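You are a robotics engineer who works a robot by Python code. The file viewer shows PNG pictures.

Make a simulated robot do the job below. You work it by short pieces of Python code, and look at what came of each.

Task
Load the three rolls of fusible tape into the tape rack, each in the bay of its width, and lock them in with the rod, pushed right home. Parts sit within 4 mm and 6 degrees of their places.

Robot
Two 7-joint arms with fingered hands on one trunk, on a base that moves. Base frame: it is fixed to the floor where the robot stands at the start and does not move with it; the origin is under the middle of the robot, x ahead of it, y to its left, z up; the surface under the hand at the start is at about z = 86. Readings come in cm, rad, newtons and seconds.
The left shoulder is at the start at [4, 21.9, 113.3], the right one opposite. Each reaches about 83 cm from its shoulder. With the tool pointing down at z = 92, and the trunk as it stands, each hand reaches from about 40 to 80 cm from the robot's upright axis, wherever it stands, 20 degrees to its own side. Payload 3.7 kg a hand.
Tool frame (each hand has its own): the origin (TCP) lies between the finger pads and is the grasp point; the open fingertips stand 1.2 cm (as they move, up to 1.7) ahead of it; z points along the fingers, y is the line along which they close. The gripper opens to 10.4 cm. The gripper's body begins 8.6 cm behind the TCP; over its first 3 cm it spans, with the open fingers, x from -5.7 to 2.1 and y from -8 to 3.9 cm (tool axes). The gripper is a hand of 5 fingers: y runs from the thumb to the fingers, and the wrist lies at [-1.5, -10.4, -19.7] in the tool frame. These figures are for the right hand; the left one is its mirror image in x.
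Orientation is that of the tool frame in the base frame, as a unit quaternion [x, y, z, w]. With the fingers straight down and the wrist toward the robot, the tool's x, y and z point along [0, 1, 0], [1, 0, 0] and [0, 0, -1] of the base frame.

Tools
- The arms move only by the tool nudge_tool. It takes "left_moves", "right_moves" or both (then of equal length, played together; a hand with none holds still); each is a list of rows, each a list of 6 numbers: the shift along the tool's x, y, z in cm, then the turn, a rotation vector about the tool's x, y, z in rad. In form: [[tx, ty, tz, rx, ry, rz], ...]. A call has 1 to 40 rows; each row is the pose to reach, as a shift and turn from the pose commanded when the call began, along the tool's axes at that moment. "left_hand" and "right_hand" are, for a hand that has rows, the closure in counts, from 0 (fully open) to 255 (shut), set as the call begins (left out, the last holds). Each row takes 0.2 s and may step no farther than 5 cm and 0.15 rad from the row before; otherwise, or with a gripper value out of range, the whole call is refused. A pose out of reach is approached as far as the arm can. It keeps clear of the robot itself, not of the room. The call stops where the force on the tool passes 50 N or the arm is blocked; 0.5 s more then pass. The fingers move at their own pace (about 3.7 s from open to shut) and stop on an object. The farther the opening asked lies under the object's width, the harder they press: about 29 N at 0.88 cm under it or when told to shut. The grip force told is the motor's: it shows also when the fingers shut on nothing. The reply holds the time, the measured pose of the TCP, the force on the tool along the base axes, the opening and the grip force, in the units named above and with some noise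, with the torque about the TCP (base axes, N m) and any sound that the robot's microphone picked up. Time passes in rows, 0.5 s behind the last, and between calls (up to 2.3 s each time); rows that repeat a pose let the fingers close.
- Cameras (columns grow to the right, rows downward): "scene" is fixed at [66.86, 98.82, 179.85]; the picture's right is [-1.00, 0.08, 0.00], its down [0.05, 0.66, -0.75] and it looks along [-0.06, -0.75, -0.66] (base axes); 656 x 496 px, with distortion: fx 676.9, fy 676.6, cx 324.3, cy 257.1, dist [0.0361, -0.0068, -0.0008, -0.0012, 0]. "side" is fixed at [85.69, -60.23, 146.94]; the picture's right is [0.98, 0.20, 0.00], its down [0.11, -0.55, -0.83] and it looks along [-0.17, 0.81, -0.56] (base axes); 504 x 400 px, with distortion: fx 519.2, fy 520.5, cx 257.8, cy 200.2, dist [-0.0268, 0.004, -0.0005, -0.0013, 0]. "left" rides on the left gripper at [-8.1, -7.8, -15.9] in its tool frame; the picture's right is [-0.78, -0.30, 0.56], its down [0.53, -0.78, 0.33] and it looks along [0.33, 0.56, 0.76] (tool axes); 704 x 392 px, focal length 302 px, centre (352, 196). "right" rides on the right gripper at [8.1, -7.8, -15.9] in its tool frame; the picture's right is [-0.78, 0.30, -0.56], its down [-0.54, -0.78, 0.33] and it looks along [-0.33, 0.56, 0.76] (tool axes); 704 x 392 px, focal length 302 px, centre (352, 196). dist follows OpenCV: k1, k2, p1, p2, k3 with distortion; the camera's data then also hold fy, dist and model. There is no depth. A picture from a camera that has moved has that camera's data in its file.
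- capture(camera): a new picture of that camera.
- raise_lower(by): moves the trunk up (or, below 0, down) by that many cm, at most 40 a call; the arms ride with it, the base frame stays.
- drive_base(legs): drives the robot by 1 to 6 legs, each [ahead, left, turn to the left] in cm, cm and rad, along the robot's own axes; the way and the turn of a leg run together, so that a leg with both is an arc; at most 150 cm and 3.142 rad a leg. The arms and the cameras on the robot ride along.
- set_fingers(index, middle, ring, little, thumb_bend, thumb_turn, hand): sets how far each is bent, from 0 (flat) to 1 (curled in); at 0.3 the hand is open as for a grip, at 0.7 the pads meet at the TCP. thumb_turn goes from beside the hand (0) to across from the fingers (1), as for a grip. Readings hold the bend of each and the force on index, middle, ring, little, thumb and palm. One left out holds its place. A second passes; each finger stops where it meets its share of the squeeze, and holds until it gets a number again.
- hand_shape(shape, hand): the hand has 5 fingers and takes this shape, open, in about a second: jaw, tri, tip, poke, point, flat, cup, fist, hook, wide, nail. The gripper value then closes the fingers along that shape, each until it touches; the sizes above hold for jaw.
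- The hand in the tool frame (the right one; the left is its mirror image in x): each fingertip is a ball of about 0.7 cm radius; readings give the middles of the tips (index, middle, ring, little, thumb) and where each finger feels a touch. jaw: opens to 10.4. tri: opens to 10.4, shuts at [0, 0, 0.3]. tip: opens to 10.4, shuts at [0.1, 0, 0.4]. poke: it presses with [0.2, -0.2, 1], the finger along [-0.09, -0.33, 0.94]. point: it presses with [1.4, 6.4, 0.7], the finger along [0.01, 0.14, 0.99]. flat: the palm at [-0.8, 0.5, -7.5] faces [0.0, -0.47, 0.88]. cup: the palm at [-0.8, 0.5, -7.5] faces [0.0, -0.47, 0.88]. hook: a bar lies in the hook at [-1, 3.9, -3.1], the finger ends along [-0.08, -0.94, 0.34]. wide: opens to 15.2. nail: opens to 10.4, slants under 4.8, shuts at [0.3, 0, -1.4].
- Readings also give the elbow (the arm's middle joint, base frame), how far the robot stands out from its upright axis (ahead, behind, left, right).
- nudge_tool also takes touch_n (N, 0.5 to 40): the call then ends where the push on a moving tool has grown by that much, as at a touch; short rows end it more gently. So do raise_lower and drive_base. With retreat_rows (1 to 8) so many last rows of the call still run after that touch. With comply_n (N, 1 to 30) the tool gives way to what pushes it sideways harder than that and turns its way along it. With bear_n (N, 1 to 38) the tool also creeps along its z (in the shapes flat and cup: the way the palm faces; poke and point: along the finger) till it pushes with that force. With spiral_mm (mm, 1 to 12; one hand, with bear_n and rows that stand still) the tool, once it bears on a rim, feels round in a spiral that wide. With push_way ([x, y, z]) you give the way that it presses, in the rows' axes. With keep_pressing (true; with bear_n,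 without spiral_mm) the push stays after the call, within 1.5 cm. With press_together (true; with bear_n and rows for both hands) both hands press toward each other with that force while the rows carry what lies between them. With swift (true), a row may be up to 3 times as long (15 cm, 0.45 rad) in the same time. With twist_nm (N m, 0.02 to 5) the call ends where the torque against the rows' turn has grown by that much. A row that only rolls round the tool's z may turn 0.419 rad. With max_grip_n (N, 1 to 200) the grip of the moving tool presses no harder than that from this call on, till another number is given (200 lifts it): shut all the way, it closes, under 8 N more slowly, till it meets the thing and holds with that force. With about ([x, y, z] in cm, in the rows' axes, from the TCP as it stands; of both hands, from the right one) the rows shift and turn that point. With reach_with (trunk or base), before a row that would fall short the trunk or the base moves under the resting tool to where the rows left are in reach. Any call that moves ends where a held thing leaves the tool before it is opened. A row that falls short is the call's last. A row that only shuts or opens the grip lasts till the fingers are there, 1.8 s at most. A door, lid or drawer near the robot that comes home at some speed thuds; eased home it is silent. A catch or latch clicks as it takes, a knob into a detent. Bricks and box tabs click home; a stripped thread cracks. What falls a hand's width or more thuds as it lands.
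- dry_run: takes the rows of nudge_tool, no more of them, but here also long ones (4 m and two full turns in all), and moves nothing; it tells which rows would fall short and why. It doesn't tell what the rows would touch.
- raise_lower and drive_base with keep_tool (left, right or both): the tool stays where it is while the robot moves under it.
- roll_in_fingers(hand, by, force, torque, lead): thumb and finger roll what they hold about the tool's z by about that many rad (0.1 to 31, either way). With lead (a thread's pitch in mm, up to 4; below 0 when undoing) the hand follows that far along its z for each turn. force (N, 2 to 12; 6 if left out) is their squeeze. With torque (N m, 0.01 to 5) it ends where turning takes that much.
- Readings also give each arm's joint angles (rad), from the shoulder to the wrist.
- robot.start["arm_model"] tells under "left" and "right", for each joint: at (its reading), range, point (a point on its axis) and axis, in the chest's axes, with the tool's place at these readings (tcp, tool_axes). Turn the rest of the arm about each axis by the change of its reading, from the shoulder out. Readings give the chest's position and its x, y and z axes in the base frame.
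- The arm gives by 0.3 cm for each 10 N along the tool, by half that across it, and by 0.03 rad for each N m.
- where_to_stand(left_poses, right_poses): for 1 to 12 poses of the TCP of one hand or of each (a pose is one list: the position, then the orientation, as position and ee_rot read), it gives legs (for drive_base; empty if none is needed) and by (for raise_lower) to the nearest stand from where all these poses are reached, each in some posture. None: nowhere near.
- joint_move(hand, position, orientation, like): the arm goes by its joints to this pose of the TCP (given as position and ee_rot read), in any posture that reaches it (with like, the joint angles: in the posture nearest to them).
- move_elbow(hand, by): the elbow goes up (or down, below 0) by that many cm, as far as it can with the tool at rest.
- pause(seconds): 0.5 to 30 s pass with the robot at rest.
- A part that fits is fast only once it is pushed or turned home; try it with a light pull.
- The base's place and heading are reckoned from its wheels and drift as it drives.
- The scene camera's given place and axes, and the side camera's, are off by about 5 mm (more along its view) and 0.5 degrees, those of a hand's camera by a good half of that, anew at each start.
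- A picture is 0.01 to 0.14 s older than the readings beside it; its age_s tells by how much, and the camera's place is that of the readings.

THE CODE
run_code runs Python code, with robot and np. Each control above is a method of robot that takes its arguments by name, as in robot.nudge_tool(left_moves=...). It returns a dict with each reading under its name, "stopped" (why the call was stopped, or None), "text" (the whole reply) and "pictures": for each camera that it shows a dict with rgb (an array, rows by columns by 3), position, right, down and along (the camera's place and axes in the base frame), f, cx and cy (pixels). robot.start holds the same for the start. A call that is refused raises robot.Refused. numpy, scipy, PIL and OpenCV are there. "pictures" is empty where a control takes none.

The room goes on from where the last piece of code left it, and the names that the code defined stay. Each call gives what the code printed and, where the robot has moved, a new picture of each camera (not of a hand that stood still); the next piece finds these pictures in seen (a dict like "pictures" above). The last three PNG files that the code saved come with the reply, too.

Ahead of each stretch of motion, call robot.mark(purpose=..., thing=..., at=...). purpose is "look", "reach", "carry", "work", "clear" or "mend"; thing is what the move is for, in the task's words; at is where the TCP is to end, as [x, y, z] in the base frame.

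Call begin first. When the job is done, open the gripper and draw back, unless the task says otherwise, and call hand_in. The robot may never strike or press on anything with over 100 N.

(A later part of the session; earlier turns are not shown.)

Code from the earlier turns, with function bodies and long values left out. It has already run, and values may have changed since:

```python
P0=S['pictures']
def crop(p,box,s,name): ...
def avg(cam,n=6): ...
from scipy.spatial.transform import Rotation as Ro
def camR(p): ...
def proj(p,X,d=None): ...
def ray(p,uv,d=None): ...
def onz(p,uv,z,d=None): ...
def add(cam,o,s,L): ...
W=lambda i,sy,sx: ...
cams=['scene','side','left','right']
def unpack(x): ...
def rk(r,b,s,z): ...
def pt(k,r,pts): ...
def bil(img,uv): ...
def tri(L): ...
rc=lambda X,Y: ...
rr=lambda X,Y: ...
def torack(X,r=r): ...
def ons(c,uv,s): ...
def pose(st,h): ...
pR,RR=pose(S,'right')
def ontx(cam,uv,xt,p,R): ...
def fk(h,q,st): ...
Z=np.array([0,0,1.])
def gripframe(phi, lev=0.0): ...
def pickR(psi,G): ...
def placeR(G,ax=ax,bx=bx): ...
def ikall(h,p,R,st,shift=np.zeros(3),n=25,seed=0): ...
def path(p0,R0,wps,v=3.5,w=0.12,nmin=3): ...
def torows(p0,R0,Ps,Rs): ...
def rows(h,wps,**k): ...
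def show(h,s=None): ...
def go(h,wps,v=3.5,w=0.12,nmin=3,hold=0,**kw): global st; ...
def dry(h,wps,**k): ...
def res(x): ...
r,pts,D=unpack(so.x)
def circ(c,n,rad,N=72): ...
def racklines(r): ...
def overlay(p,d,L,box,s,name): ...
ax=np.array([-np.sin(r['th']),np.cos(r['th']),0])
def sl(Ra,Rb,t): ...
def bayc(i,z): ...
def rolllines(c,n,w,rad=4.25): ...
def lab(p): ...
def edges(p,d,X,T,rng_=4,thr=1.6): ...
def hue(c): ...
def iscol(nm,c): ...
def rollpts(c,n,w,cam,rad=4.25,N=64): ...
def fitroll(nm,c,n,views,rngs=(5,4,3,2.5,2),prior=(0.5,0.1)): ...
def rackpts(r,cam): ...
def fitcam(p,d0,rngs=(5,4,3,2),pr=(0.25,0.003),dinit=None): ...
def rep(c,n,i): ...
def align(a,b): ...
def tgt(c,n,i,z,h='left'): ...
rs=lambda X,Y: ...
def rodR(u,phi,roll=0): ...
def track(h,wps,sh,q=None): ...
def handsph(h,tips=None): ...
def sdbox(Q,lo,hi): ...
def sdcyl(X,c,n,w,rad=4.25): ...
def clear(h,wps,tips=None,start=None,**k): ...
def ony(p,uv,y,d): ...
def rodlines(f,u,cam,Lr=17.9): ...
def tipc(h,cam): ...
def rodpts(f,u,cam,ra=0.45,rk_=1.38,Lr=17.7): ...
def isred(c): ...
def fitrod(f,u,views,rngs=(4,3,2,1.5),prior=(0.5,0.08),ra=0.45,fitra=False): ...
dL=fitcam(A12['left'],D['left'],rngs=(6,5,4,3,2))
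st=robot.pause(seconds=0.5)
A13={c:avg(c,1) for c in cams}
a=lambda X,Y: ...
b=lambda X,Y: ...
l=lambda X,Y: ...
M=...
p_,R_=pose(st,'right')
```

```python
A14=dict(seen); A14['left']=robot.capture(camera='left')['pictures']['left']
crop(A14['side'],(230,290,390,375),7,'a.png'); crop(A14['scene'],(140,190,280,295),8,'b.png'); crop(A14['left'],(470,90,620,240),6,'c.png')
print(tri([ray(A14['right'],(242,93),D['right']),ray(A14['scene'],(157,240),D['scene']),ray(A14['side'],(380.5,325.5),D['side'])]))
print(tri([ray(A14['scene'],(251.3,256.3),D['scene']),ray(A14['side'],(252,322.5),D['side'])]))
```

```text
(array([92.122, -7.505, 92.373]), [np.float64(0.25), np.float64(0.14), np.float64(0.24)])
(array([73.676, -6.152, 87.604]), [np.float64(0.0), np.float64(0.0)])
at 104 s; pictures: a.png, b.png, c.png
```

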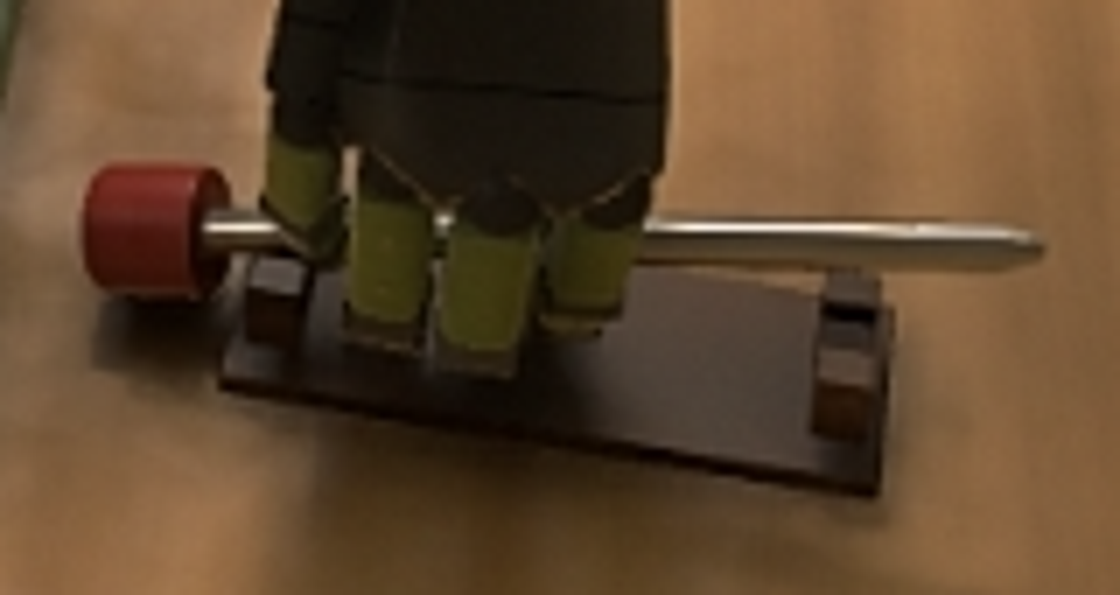

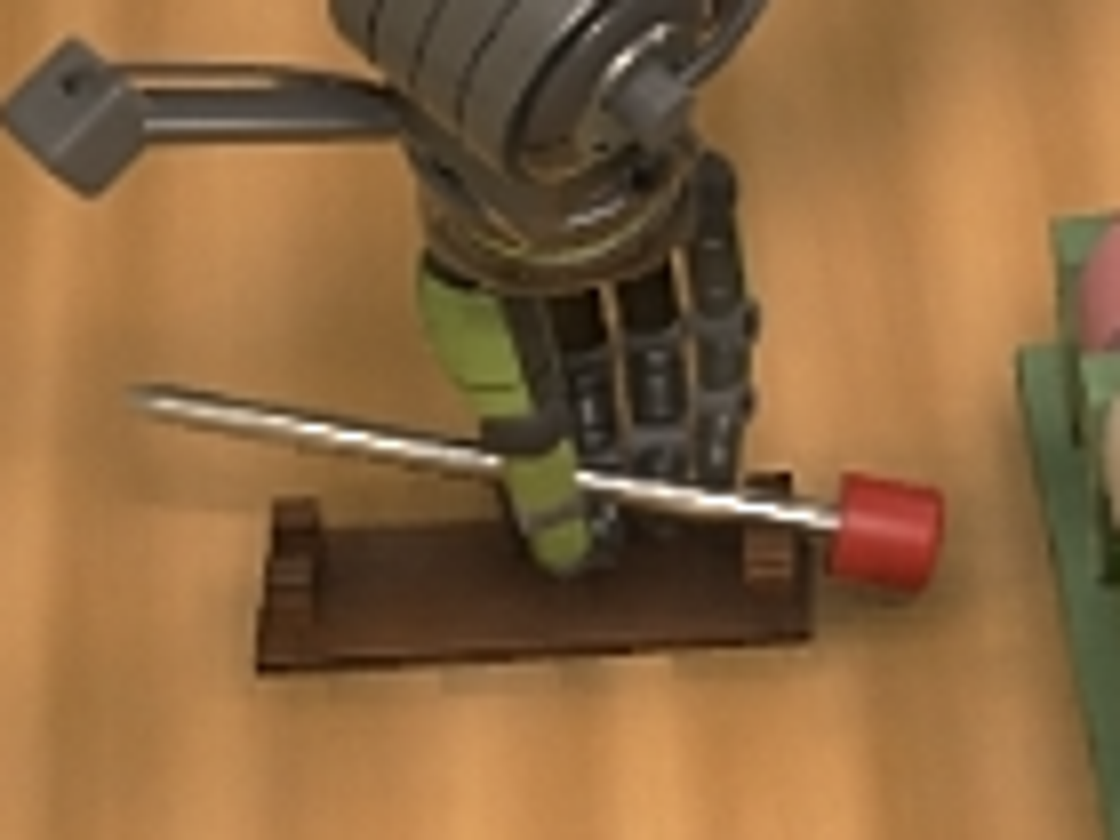

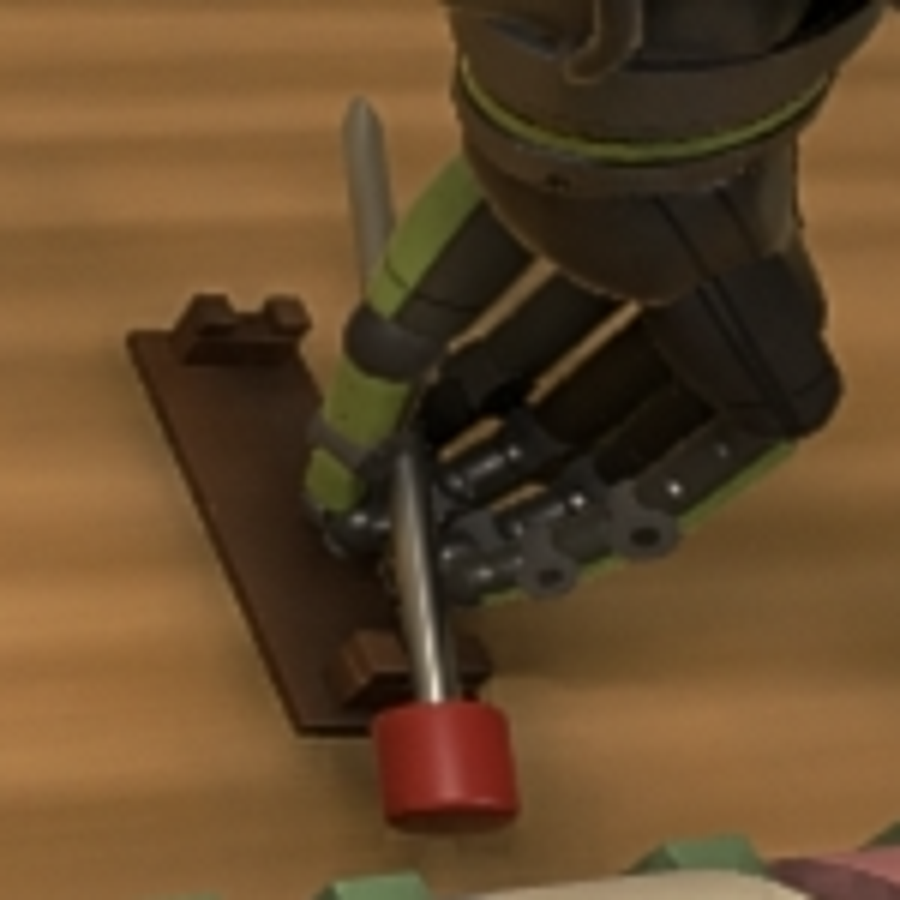

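```python
p_,R_=pose(st,'right')
robot.mark(purpose='mend',thing='rod',at=list(p_+np.array([0,0.15,0])))
d_=list(R_.T@np.array([0,0.15,0]))+[0,0,0]
st=robot.nudge_tool(right_moves=[d_]*3,right_hand=222)
show('right')
pl=robot.capture(camera='left')['pictures']['left']; crop(pl,(470,90,620,240),6,'c.png')
```

```text
t 105.2 stopped None
  right_position [81.97, -6.26, 88.2]
  right_ee_rot [0.995, 0.05, -0.008, -0.09]
  right_wrist_force [0.1, 0.0, 0.6]
  right_mean force [-0.01, -0.11, -0.45]
  right_moment [-0.01, 0.0, -0.01]
  right_gripper_width 1.24
  right_finger_force 0.1
  right_shape jaw
  right_bend [0.65, 0.65, 0.65, 0.66, 0.66, 1.0]
  right_finger forces [0.0, 0.0, 0.1, 0.0, 0.1, 0.0]
  right_fingertips [[0.51, 1.36, 0.39], [-1.07, 1.35, 0.43], [-2.86, 1.5, -0.02], [-4.34, 1.43, -1.23], [0.01, -1.27, 0.32]]
  right_joint angles [1.532, -0.009, -1.646, 0.805, -1.897, 1.796, -0.887]
  right_elbow [58.08, -20.01, 112.14]
  right joints allow a turn about the tool's z of [0.175, -2.094]
  trunk travel left (down, up) [-37.1, 10.0]
  robot x, y, heading [22.92, -0.35, -0.003]
  chest position [22.69, 0.14, 113.25]
at 106 s; pictures: scene, right, side, c.png
```

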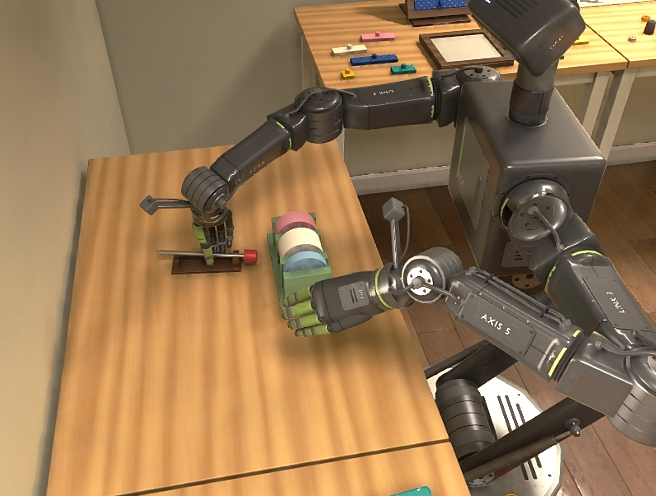

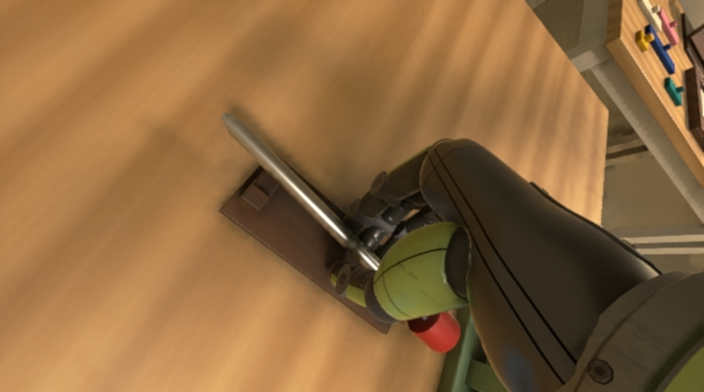

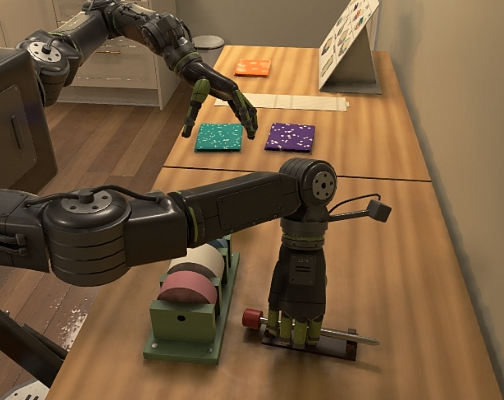

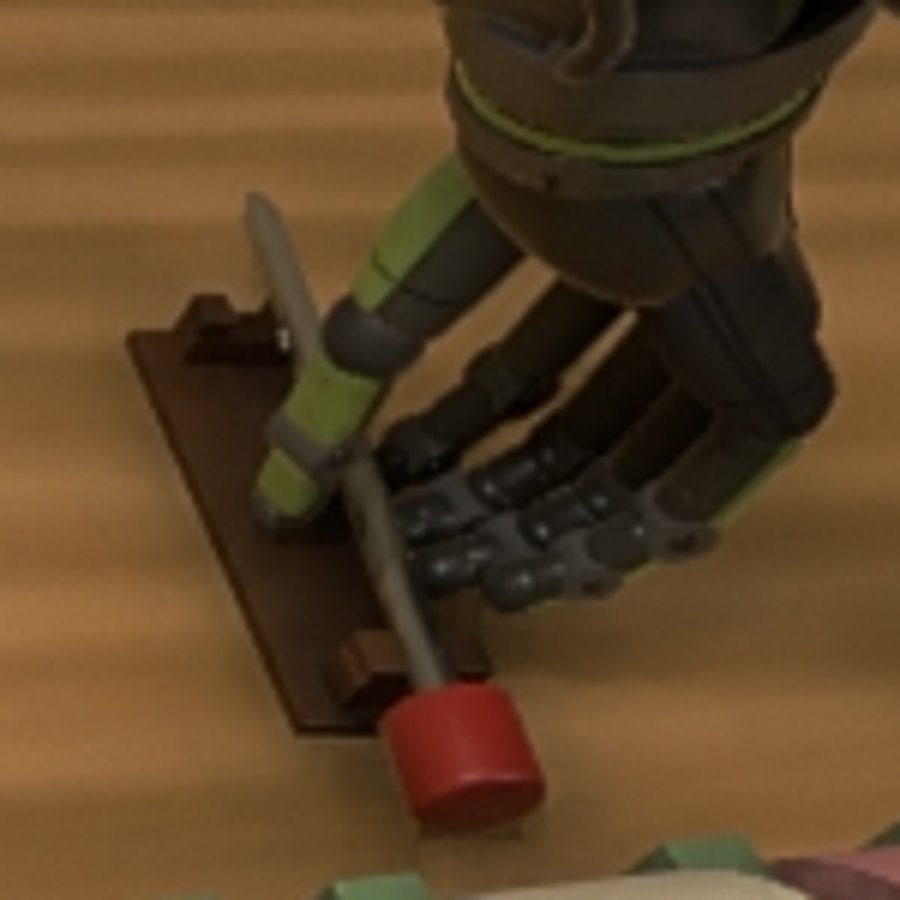

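```python
A15={c:avg(c,1) for c in cams}
p_,R_=pose(st,'right')
kn=tri([ray(A15['scene'],(251.3,256),D['scene']),ray(A15['side'],(252,319),D['side'])]); tp=tri([ray(A15['scene'],(156.5,252.5),D['scene']),ray(A15['side'],(380,343),D['side']),ray(A15['right'],(224,114),D['right'])]); print(kn,tp)
u1=(tp[0]-kn[0]); u1/=np.linalg.norm(u1); f1=kn[0]+1.25*u1
views=[(A15['right'],D['right'],[(8.5,17)],True),(A15['scene'],D['scene'],[(0,5),(9,17)],True),(A15['side'],D['side'],[(0,1.5),(9,17)],True),(A15['left'],dL,[(0,5),(12,17)],True)]
f1,u1=fitrod(f1,u1,views,rngs=(6,4,3,2,1.5),fitra=True); print(f1,u1,f1+13.6*u1)
ft=R_.T@(f1-p_); ut=R_.T@u1; print(ft,ut,ft+7*ut)
for k,d,box,s,nm in [('right',D['right'],(140,100,500,362),3,'a.png'),('scene',D['scene'],(150,190,270,285),9,'b.png'),('left',dL,(470,90,620,240),6,'c.png')]:
    overlay(A15[k],d,rodlines(f1,u1,A15[k]['position'],17.7)+racklines(r)+tipc('right',A15[k]['position']),box,s,nm)
```

```text
(array([73.625, -5.808, 87.993]), [np.float64(0.02), np.float64(0.02)]) (array([92.645, -7.666, 89.022]), [np.float64(0.23), np.float64(0.13), np.float64(0.31)])
n [62, 138, 80, 91] med 0.34 ra 0.281
[75.034 -5.861 88.047] [ 0.993 -0.104  0.047] [88.545 -7.276 88.69 ]
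[-6.859 -1.043  0.394] [ 0.978  0.191 -0.09 ] [-0.017  0.292 -0.234]
at 108 s; pictures: a.png, b.png, c.png
```

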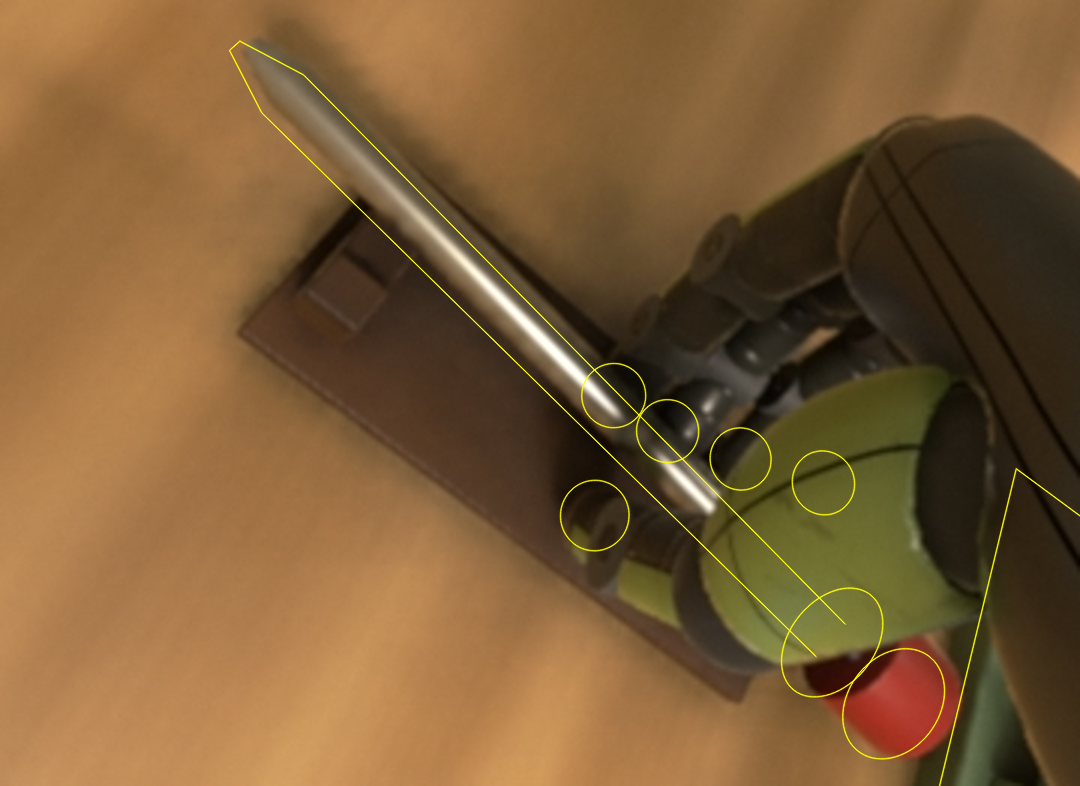

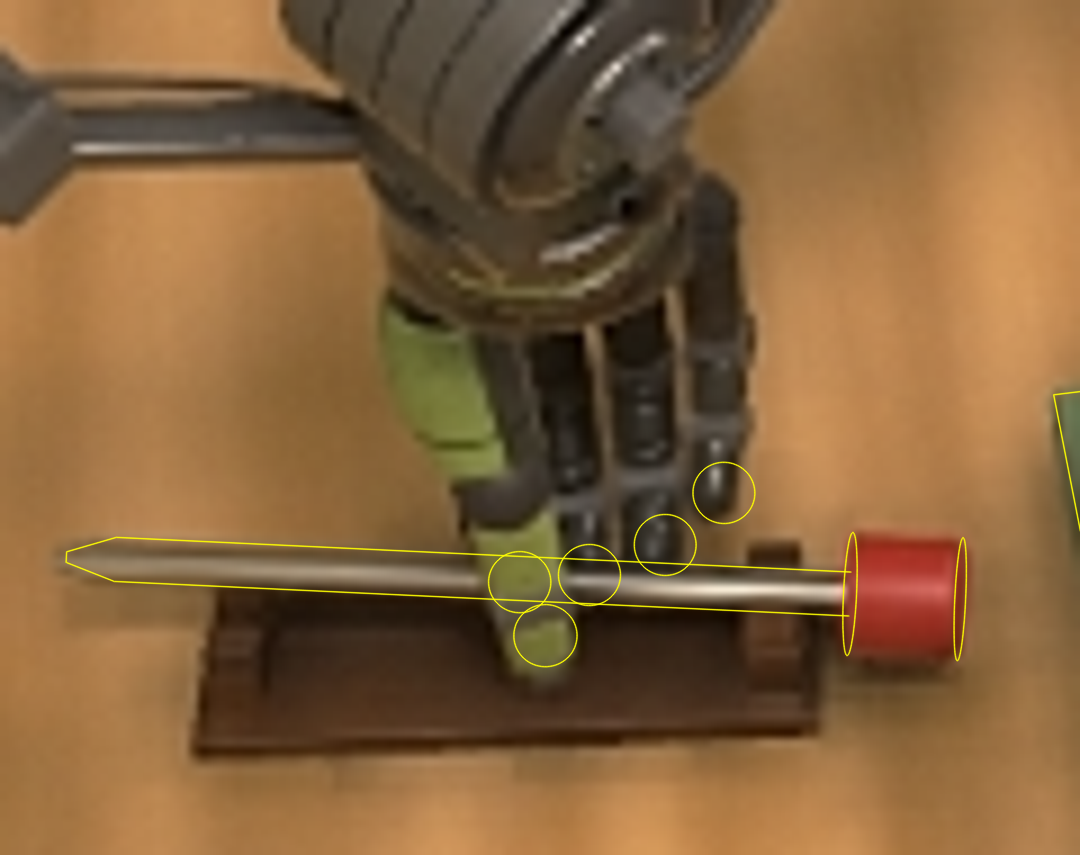

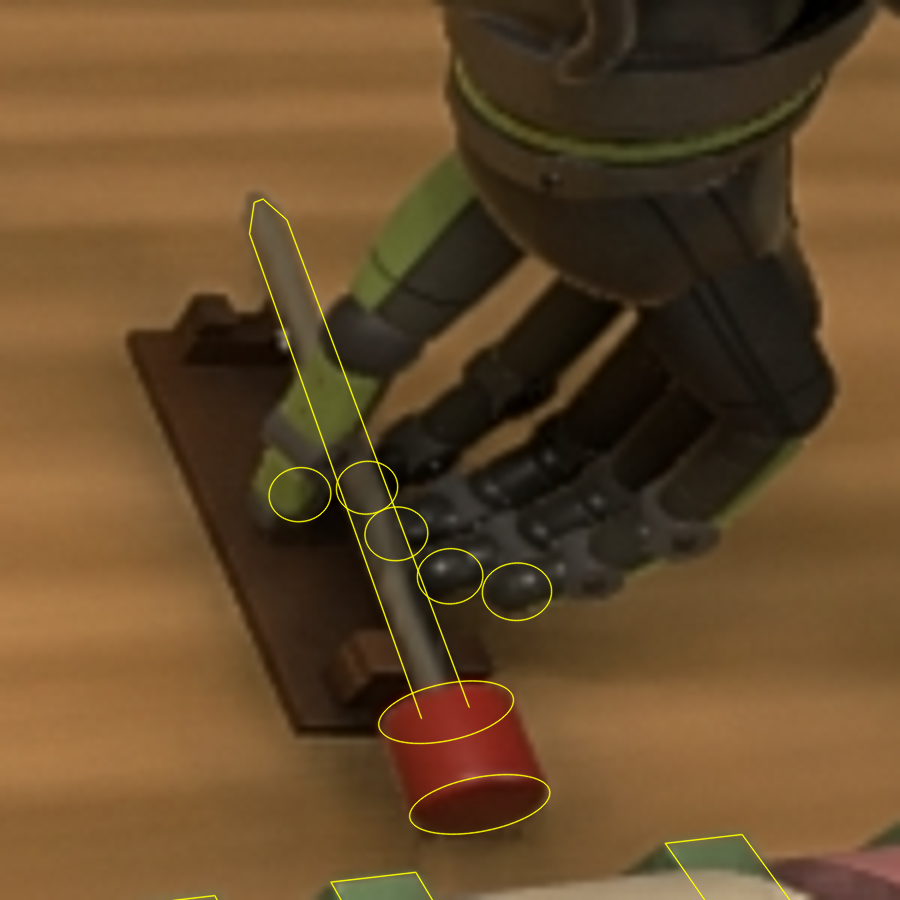

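```python
ua=np.array([0.994,-0.098,0.047]); ua/=np.linalg.norm(ua); mid=f1+6.9*u1+np.array([0,-0.04,0.05])
ut_des=np.array([1,0.02,-0.02]); ut_des/=np.linalg.norm(ut_des)
Rg=Ro.from_rotvec(0.05*ua).as_matrix()@align(R_@ut_des,ua)@R_
pgr=mid-Rg@np.array([0,-0.1,0.36]); print(pgr,p_)
o=dry('right',[(pgr,Rg)],w=0.07)
if 'every row is in reach' in o['text']:
    robot.mark(purpose='mend',thing='rod',at=list(pgr))
    go('right',[(pgr,Rg)],v=0.4,w=0.07,max_grip_n=12)
    show('right'); p_,R_=pose(st,'right'); print('rod in tool',R_.T@(mid-p_),R_.T@ua)
    pr_=robot.capture(camera='right')['pictures']['right']
    overlay(pr_,D['right'],rodlines(mid-6.9*ua,ua,pr_['position'],17.7)+tipc('right',pr_['position']),(140,100,500,362),3,'a.png')
    pl=robot.capture(camera='left')['pictures']['left']
    overlay(pl,dL,rodlines(mid-6.9*ua,ua,pl['position'],17.7)+tipc('right',pl['position']),(470,90,620,240),6,'c.png')
```

```text
[81.865 -6.798 88.75 ] [81.97 -6.26 88.2 ]
5 every row is in reach
right fingertips at the last pose, as now bent (base frame): [[82.4, -8.2, 88.2], [80.7, -8.1, 88.1], [79.0, -8.1, 88.5], [77.4, -8.4, 89.6], [82.0, -5.3, 88.9]]
rows 5 err [ 0.025 -0.042  0.23 ] [-0.003  0.     0.004] stopped None
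t 111.7 stopped None
  right_position [81.89, -6.84, 88.98]
  right_ee_rot [0.993, -0.033, 0.02, -0.115]
  right_wrist_force [0.2, 0.5, -0.1]
  right_moment [-0.01, -0.01, 0.01]
  right_gripper_width 1.28
  right_finger_force 0.1
  right_shape jaw
  right_bend [0.64, 0.65, 0.64, 0.65, 0.65, 1.0]
  right_finger forces [0.0, 0.1, 0.1, 0.0, 0.1, 0.0]
  right_fingertips [[0.62, 1.32, 0.38], [-1.08, 1.42, 0.38], [-2.86, 1.5, -0.02], [-4.25, 1.59, -1.17], [-0.02, -1.46, 0.27]]
  right_joint angles [1.534, 0.033, -1.604, 0.841, -1.866, 1.815, -0.716]
  right_elbow [58.32, -20.9, 112.2]
  right joints allow a turn about the tool's z of [0.349, -2.269]
  trunk travel left (down, up) [-37.1, 10.0]
  robot x, y, heading [22.92, -0.35, -0.003]
  chest position [22.69, 0.14, 113.25]
rod in tool [-0.035 -0.087  0.592] [ 0.999  0.024 -0.021]
at 113 s; pictures: scene, right, side, a.png, c.png
```

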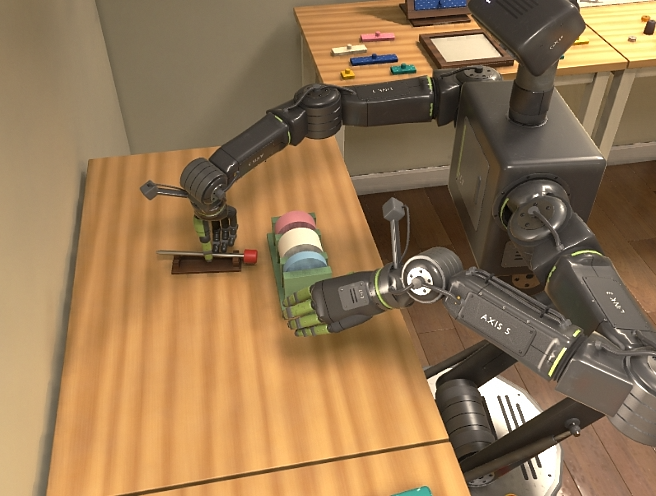

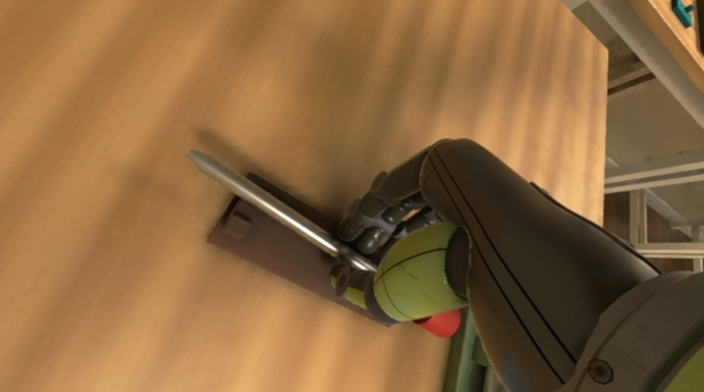

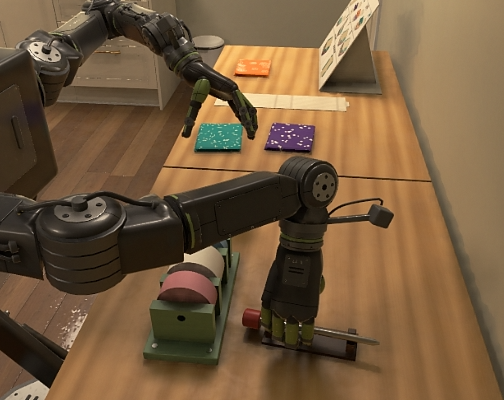

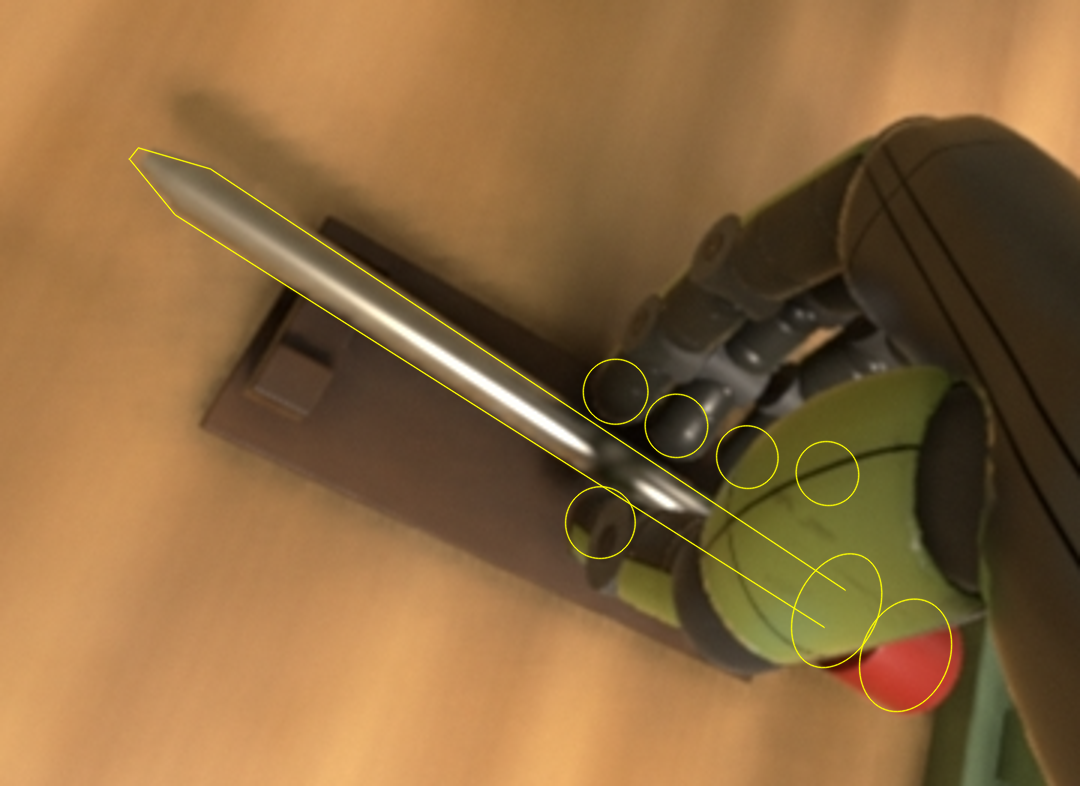

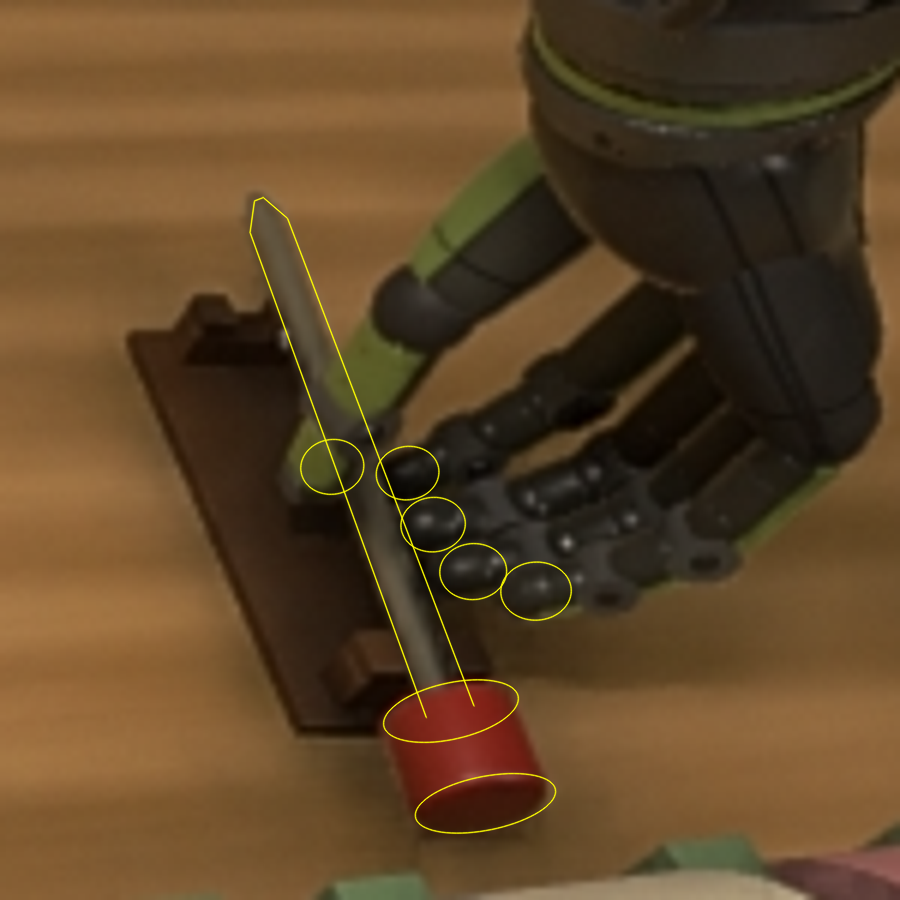

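```python
pc0=P0['right']; camT=RR.T@(pc0['position']-pR); camRT=RR.T@camR(pc0).T
def posecam(p):
    R=camR(p).T@camRT.T; return p['position']-R@camT,R
pr_=robot.capture(camera='right')['pictures']['right']; pp,Rr=posecam(pr_); e=Rr.T@(mid-pp); print(pp,e)
dz=e[2]-0.38; dy=e[1]+0.2
if abs(dz)>0.08:
    st=robot.nudge_tool(right_moves=[[0,float(dy),float(dz),0,0,0]]*2)
    p_,R_=pose(st,'right'); e=R_.T@(mid-p_); print(e)
if abs(e[2]-0.38)<0.12:
    st=robot.set_fingers(index=0.76,middle=0.76,hand='right'); show('right')
```

```text
[81.884 -6.91  88.944] [-0.034 -0.164  0.573]
[-0.058 -0.226  0.254]
at 115 s; pictures: scene, side
```

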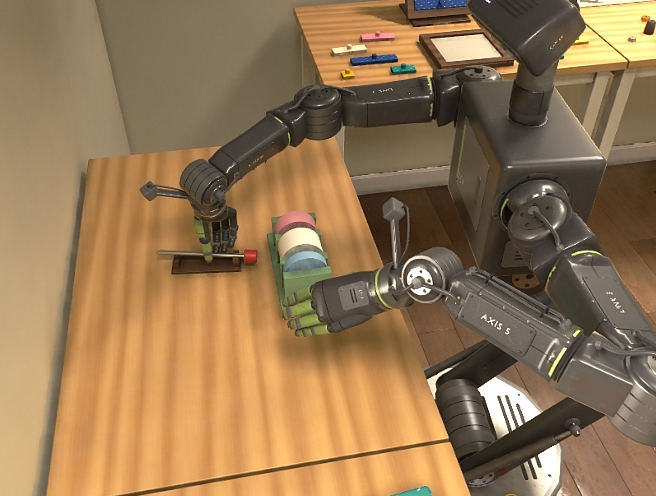

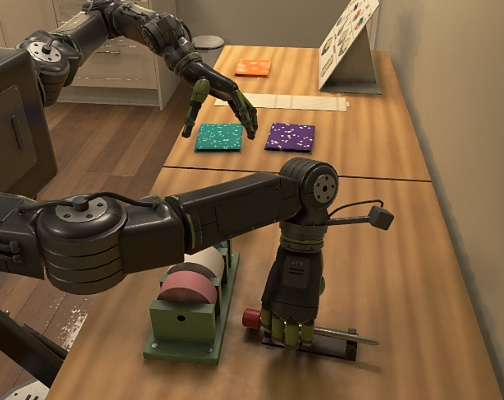

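```python
st=robot.set_fingers(index=0.76,middle=0.76,hand='right')
def fshow(h='right'): print(st['t'],st['stopped'],st[h+'_finger forces'],st[h+'_fingertips'],st.get(h+'_touch'),st[h+'_wrist_force'],st.get(h+'_mean force'))
fshow()
q1=robot.capture(camera='right')['pictures']['right']
st=robot.pause(seconds=1.0); fshow()
q2=robot.capture(camera='right')['pictures']['right']
overlay(q1,D['right'],rodlines(mid-6.9*ua,ua,q1['position'],17.7),(140,100,500,362),3,'a.png')
overlay(q2,D['right'],rodlines(mid-6.9*ua,ua,q1['position'],17.7)+tipc('right',q1['position']),(140,100,500,362),3,'b.png')
```

```text
118.6 None [3.9, 0.0, 0.0, 0.0, 3.7, 0.0] [[0.53, 0.07, 0.0], [-1.12, 0.39, 0.02], [-2.86, 1.5, -0.02], [-4.25, 1.59, -1.17], [-0.06, -1.96, 0.42]] [[0.54, -0.5, -0.02], None, None, None, [-0.02, -1.44, 0.14]] [-0.6, 0.1, -0.6] [0.1, 0.04, -0.05]
119.9 None [4.3, 0.0, 0.0, 0.0, 4.2, 0.0] [[0.59, -0.08, -0.05], [-1.03, 0.56, 0.02], [-2.86, 1.5, -0.02], [-4.25, 1.59, -1.17], [-0.06, -1.96, 0.42]] [[0.54, -0.57, -0.12], None, None, None, [-0.05, -1.43, 0.07]] [-0.5, -0.4, -0.4] [-0.01, 0.25, 0.04]
at 120 s; pictures: scene, right, side, a.png, b.png
```

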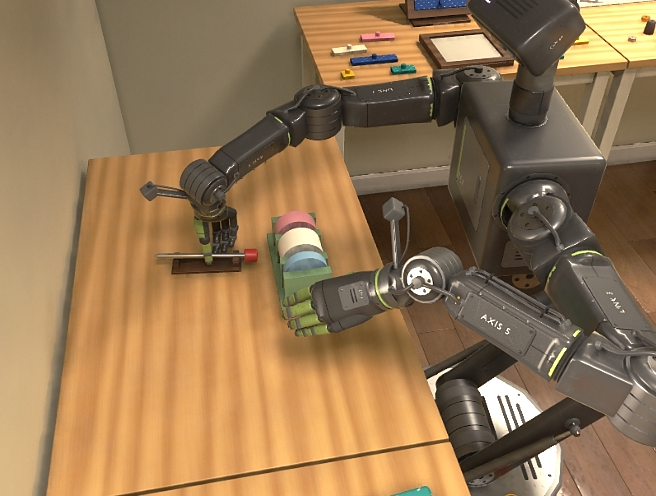

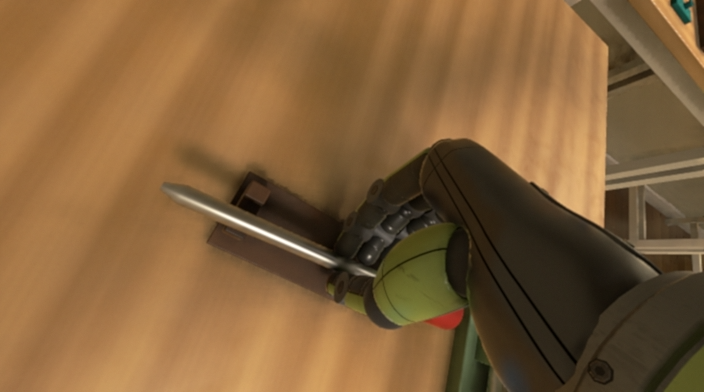

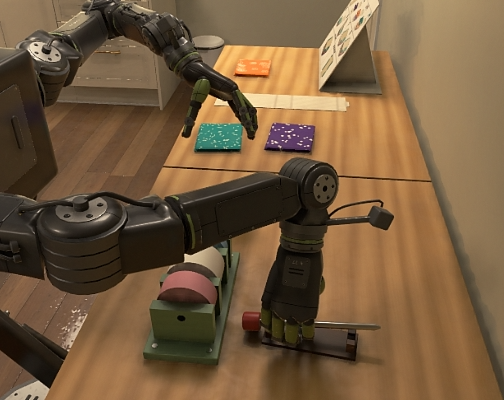

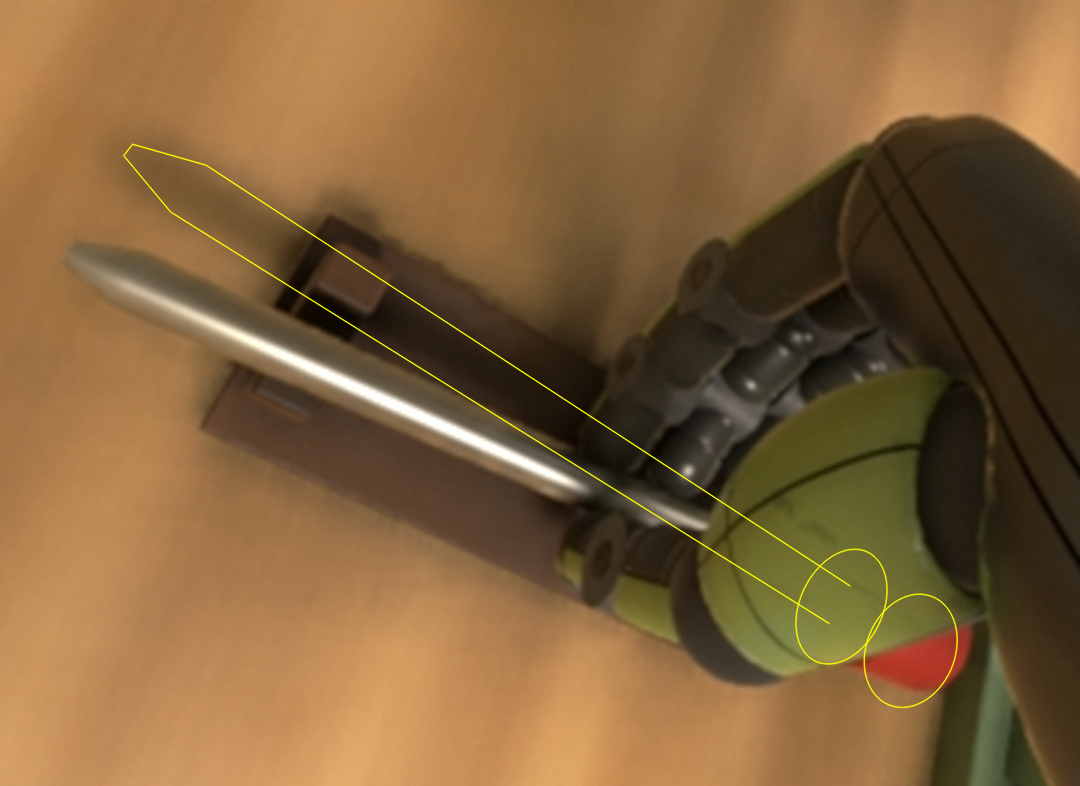

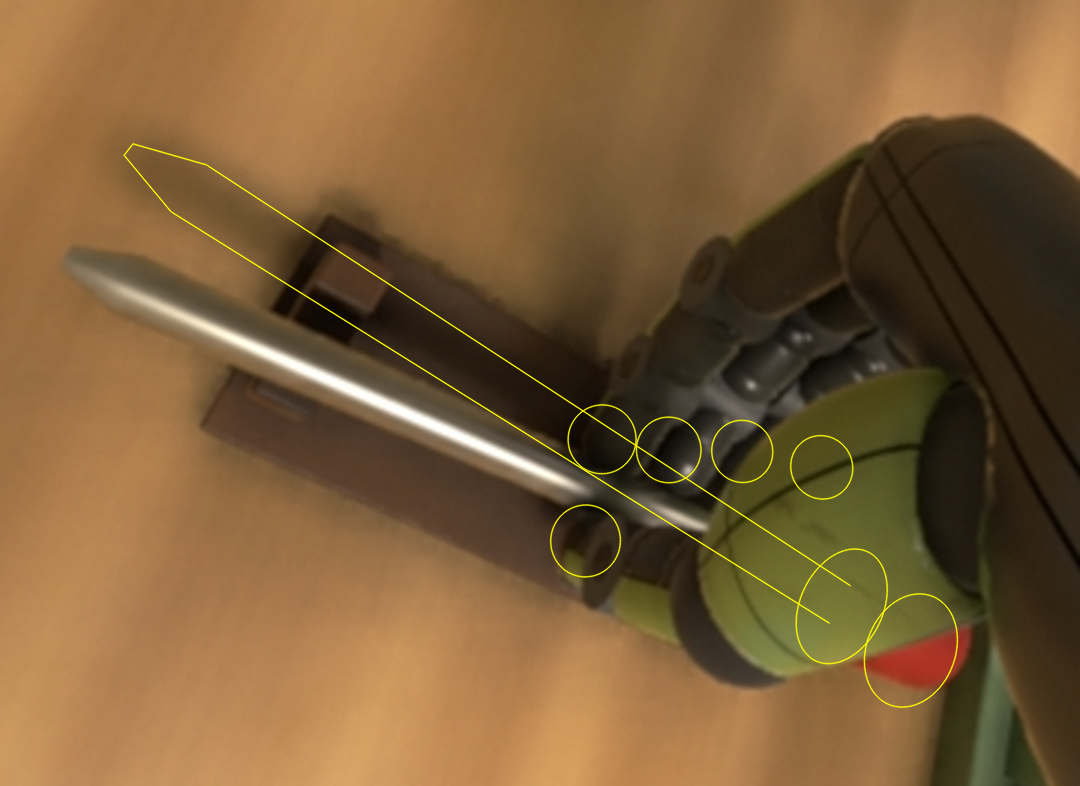

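```python
print(st['right_bend'])
st=robot.set_fingers(middle=0.81,hand='right'); fshow(); print(st['right_bend'])
q1=robot.capture(camera='right')['pictures']['right']
st=robot.pause(seconds=1.5); fshow()
q2=robot.capture(camera='right')['pictures']['right']
overlay(q1,D['right'],rodlines(mid-6.9*ua,ua,q1['position'],17.7),(140,100,500,362),3,'a.png')
overlay(q2,D['right'],rodlines(mid-6.9*ua,ua,q1['position'],17.7)+tipc('right',q1['position']),(140,100,500,362),3,'b.png')
```

```text
[0.74, 0.72, 0.64, 0.65, 0.66, 1.0]
123.2 None [4.5, 1.9, 0.0, 0.0, 6.3, 0.0] [[0.54, -0.4, -0.32], [-0.95, -0.17, -0.4], [-2.86, 1.5, -0.02], [-4.25, 1.59, -1.17], [-0.1, -2.19, 0.34]] [[0.39, -0.89, -0.17], [-1.11, -0.78, -0.18], None, None, [0.02, -1.77, -0.04]] [1.2, 0.0, 0.4] [-0.43, -0.04, 0.03]
[0.75, 0.74, 0.64, 0.65, 0.67, 1.0]
125.1 None [4.5, 2.0, 0.0, 0.0, 6.3, 0.1] [[0.54, -0.4, -0.32], [-0.95, -0.17, -0.4], [-2.86, 1.5, -0.02], [-4.25, 1.59, -1.17], [-0.15, -2.38, 0.37]] [[0.34, -0.9, -0.15], [-1.02, -0.62, -0.16], None, None, [-0.03, -1.71, -0.03]] [0.7, 0.1, -0.3] [0.11, -0.25, -0.14]
at 125 s; pictures: scene, side, a.png, b.png
```

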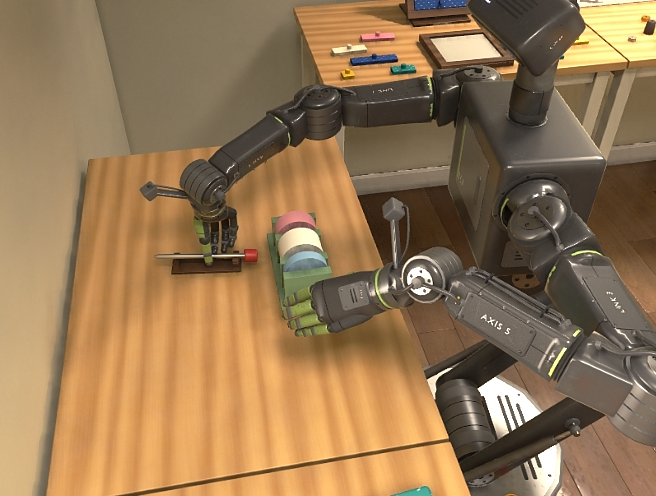

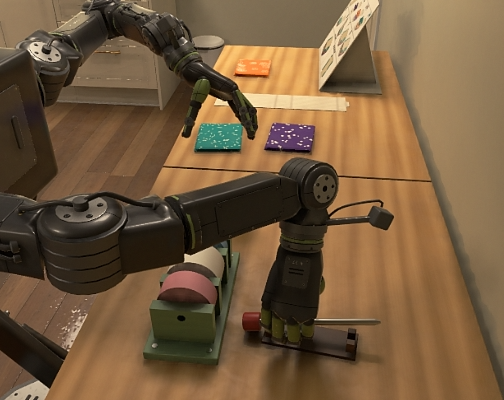

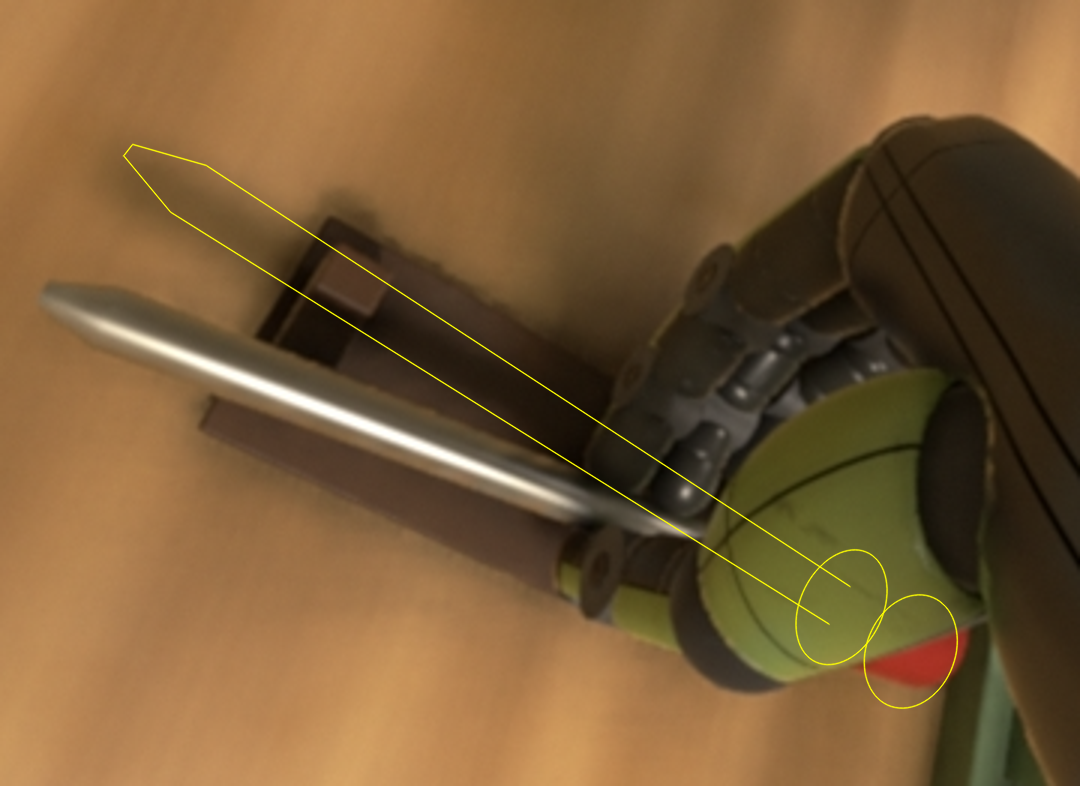

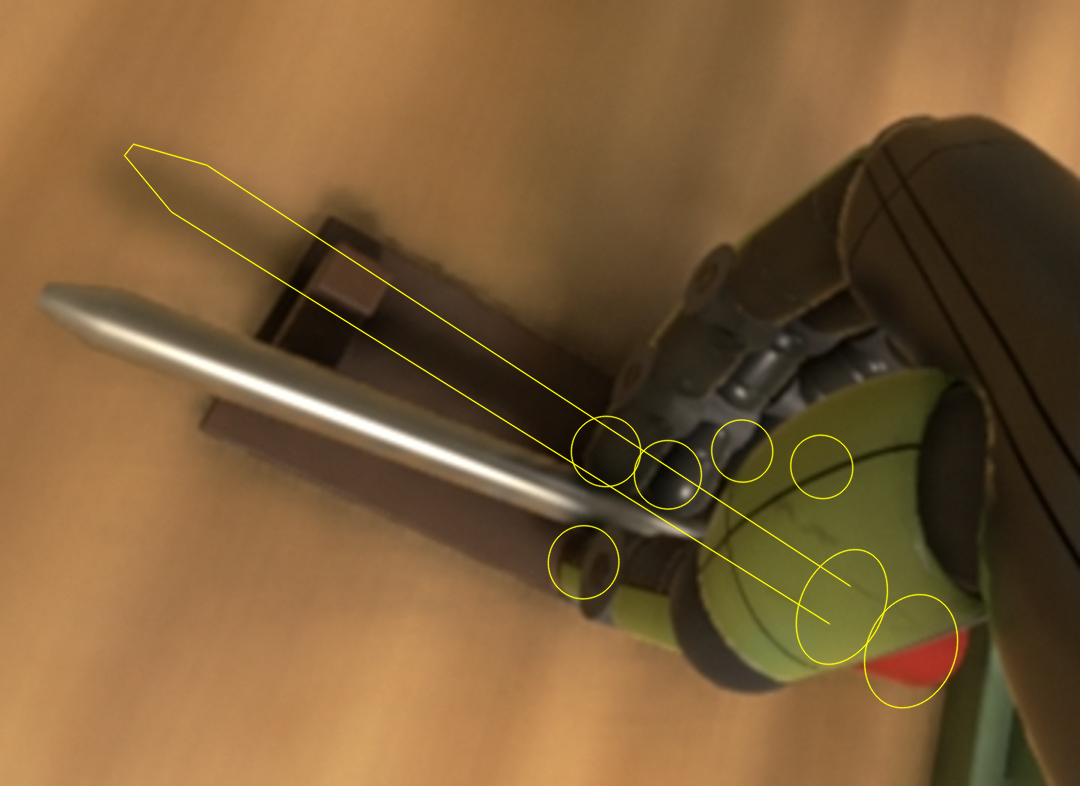

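```python
A16={c:avg(c,1) for c in ['scene','side','left']}; A16['right']=q2
p_,R_=pose(st,'right')
kn=tri([ray(A16['scene'],(251.3,255),D['scene']),ray(A16['side'],(252,321.3),D['side'])]); tp=tri([ray(A16['scene'],(155,257),D['scene']),ray(A16['side'],(381,322.5),D['side']),ray(A16['right'],(140+42/3,100+297/3),D['right'])]); print(kn,tp)
u1=(tp[0]-kn[0]); print(np.linalg.norm(u1)-1.25); u1/=np.linalg.norm(u1); f1=kn[0]+1.25*u1
ft=R_.T@(f1-p_); ut=R_.T@u1; print(ft,ut,ft+7*ut)
LR=17.75
def insertpose(stip,ft,ut,roll=0.0,dz=0,db=0):
    R=rodR(ax,0,roll)@align(ut,np.array([1.,0,0])); return rk(r,db,stip,r['zh']+dz)-R@(ft+LR*ut),R
pe,Re=insertpose(-1.5,ft,ut,roll=0.0); print(pe,Re)
wp=[(p_+4*Z,R_),(np.array([79,-14,95.]),sl(R_,Re,0.25)),(np.array([71,-23.5,94.]),sl(R_,Re,0.75)),(pe,Re)]
for p,R in zip(*path(p_,R_,wp,v=2.2,w=0.09)):
    X=p+(ft+np.outer(np.linspace(-2.5,LR,20),ut))@R.T; Q=np.array([torack(x,r) for x in X])
    print(p.round(1),'%.1f'%sdbox(Q,[-4.5,0,80],[4.5,18.5,96.2]).min(),X[:,2].min().round(1))
o=dry('right',wp+[insertpose(8.5,ft,ut)],v=2.2,w=0.09)
overlay(A16['left'],dL,rodlines(f1,u1,A16['left']['position'],17.7),(470,90,620,240),6,'c.png')
```

```text
(array([73.67 , -6.198, 87.915]), [np.float64(0.02), np.float64(0.02)]) (array([92.515, -4.731, 90.175]), [np.float64(0.07), np.float64(0.18), np.float64(0.23)])
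17.78744533615623
[-7.064 -0.182  0.404] [ 0.984 -0.167 -0.055] [-0.173 -1.349  0.021]
[ 67.24  -23.61   92.153] [[ 0.063  0.998  0.001]
 [ 0.996 -0.063 -0.055]
 [-0.055  0.005 -0.998]]
[81.9 -6.9 89.4] 3.8 88.6
[81.9 -6.9 91.2] 3.8 90.3
[81.9 -6.9 92.7] 3.8 91.9
[81.6 -7.7 93.6] 3.3 92.7
[81.  -9.5 94.3] 2.5 93.3
[ 80.1 -11.5  94.7] 3.1 93.8
[ 79.3 -13.4  95. ] 5.2 94.0
[ 78.5 -14.8  95. ] 6.7 94.0
[ 77.7 -16.2  95. ] 7.9 94.0
[ 76.9 -17.6  94.9] 8.7 93.9
[ 76.  -19.   94.8] 9.1 93.9
[ 75.1 -20.2  94.7] 9.1 93.8
[ 74.1 -21.4  94.6] 8.6 93.7
[ 73.2 -22.3  94.4] 7.7 93.7
[ 72.3 -23.   94.3] 6.5 93.6
[ 71.4 -23.4  94.1] 4.9 93.5
[ 70.5 -23.5  93.9] 3.2 93.4
[ 69.7 -23.6  93.6] 1.9 93.2
[ 68.9 -23.6  93.1] 1.6 92.9
[ 68.1 -23.6  92.7] 1.5 92.5
[ 67.5 -23.6  92.3] 1.5 92.2
[ 67.2 -23.6  92.2] 1.5 92.1
27 every row is in reach
right fingertips at the last pose, as now bent (base frame): [[65.8, -13.1, 92.5], [66.0, -14.6, 92.6], [67.5, -16.5, 92.4], [67.5, -18.0, 93.6], [63.8, -13.6, 91.8]]
at 128 s; pictures: scene, side, c.png
```

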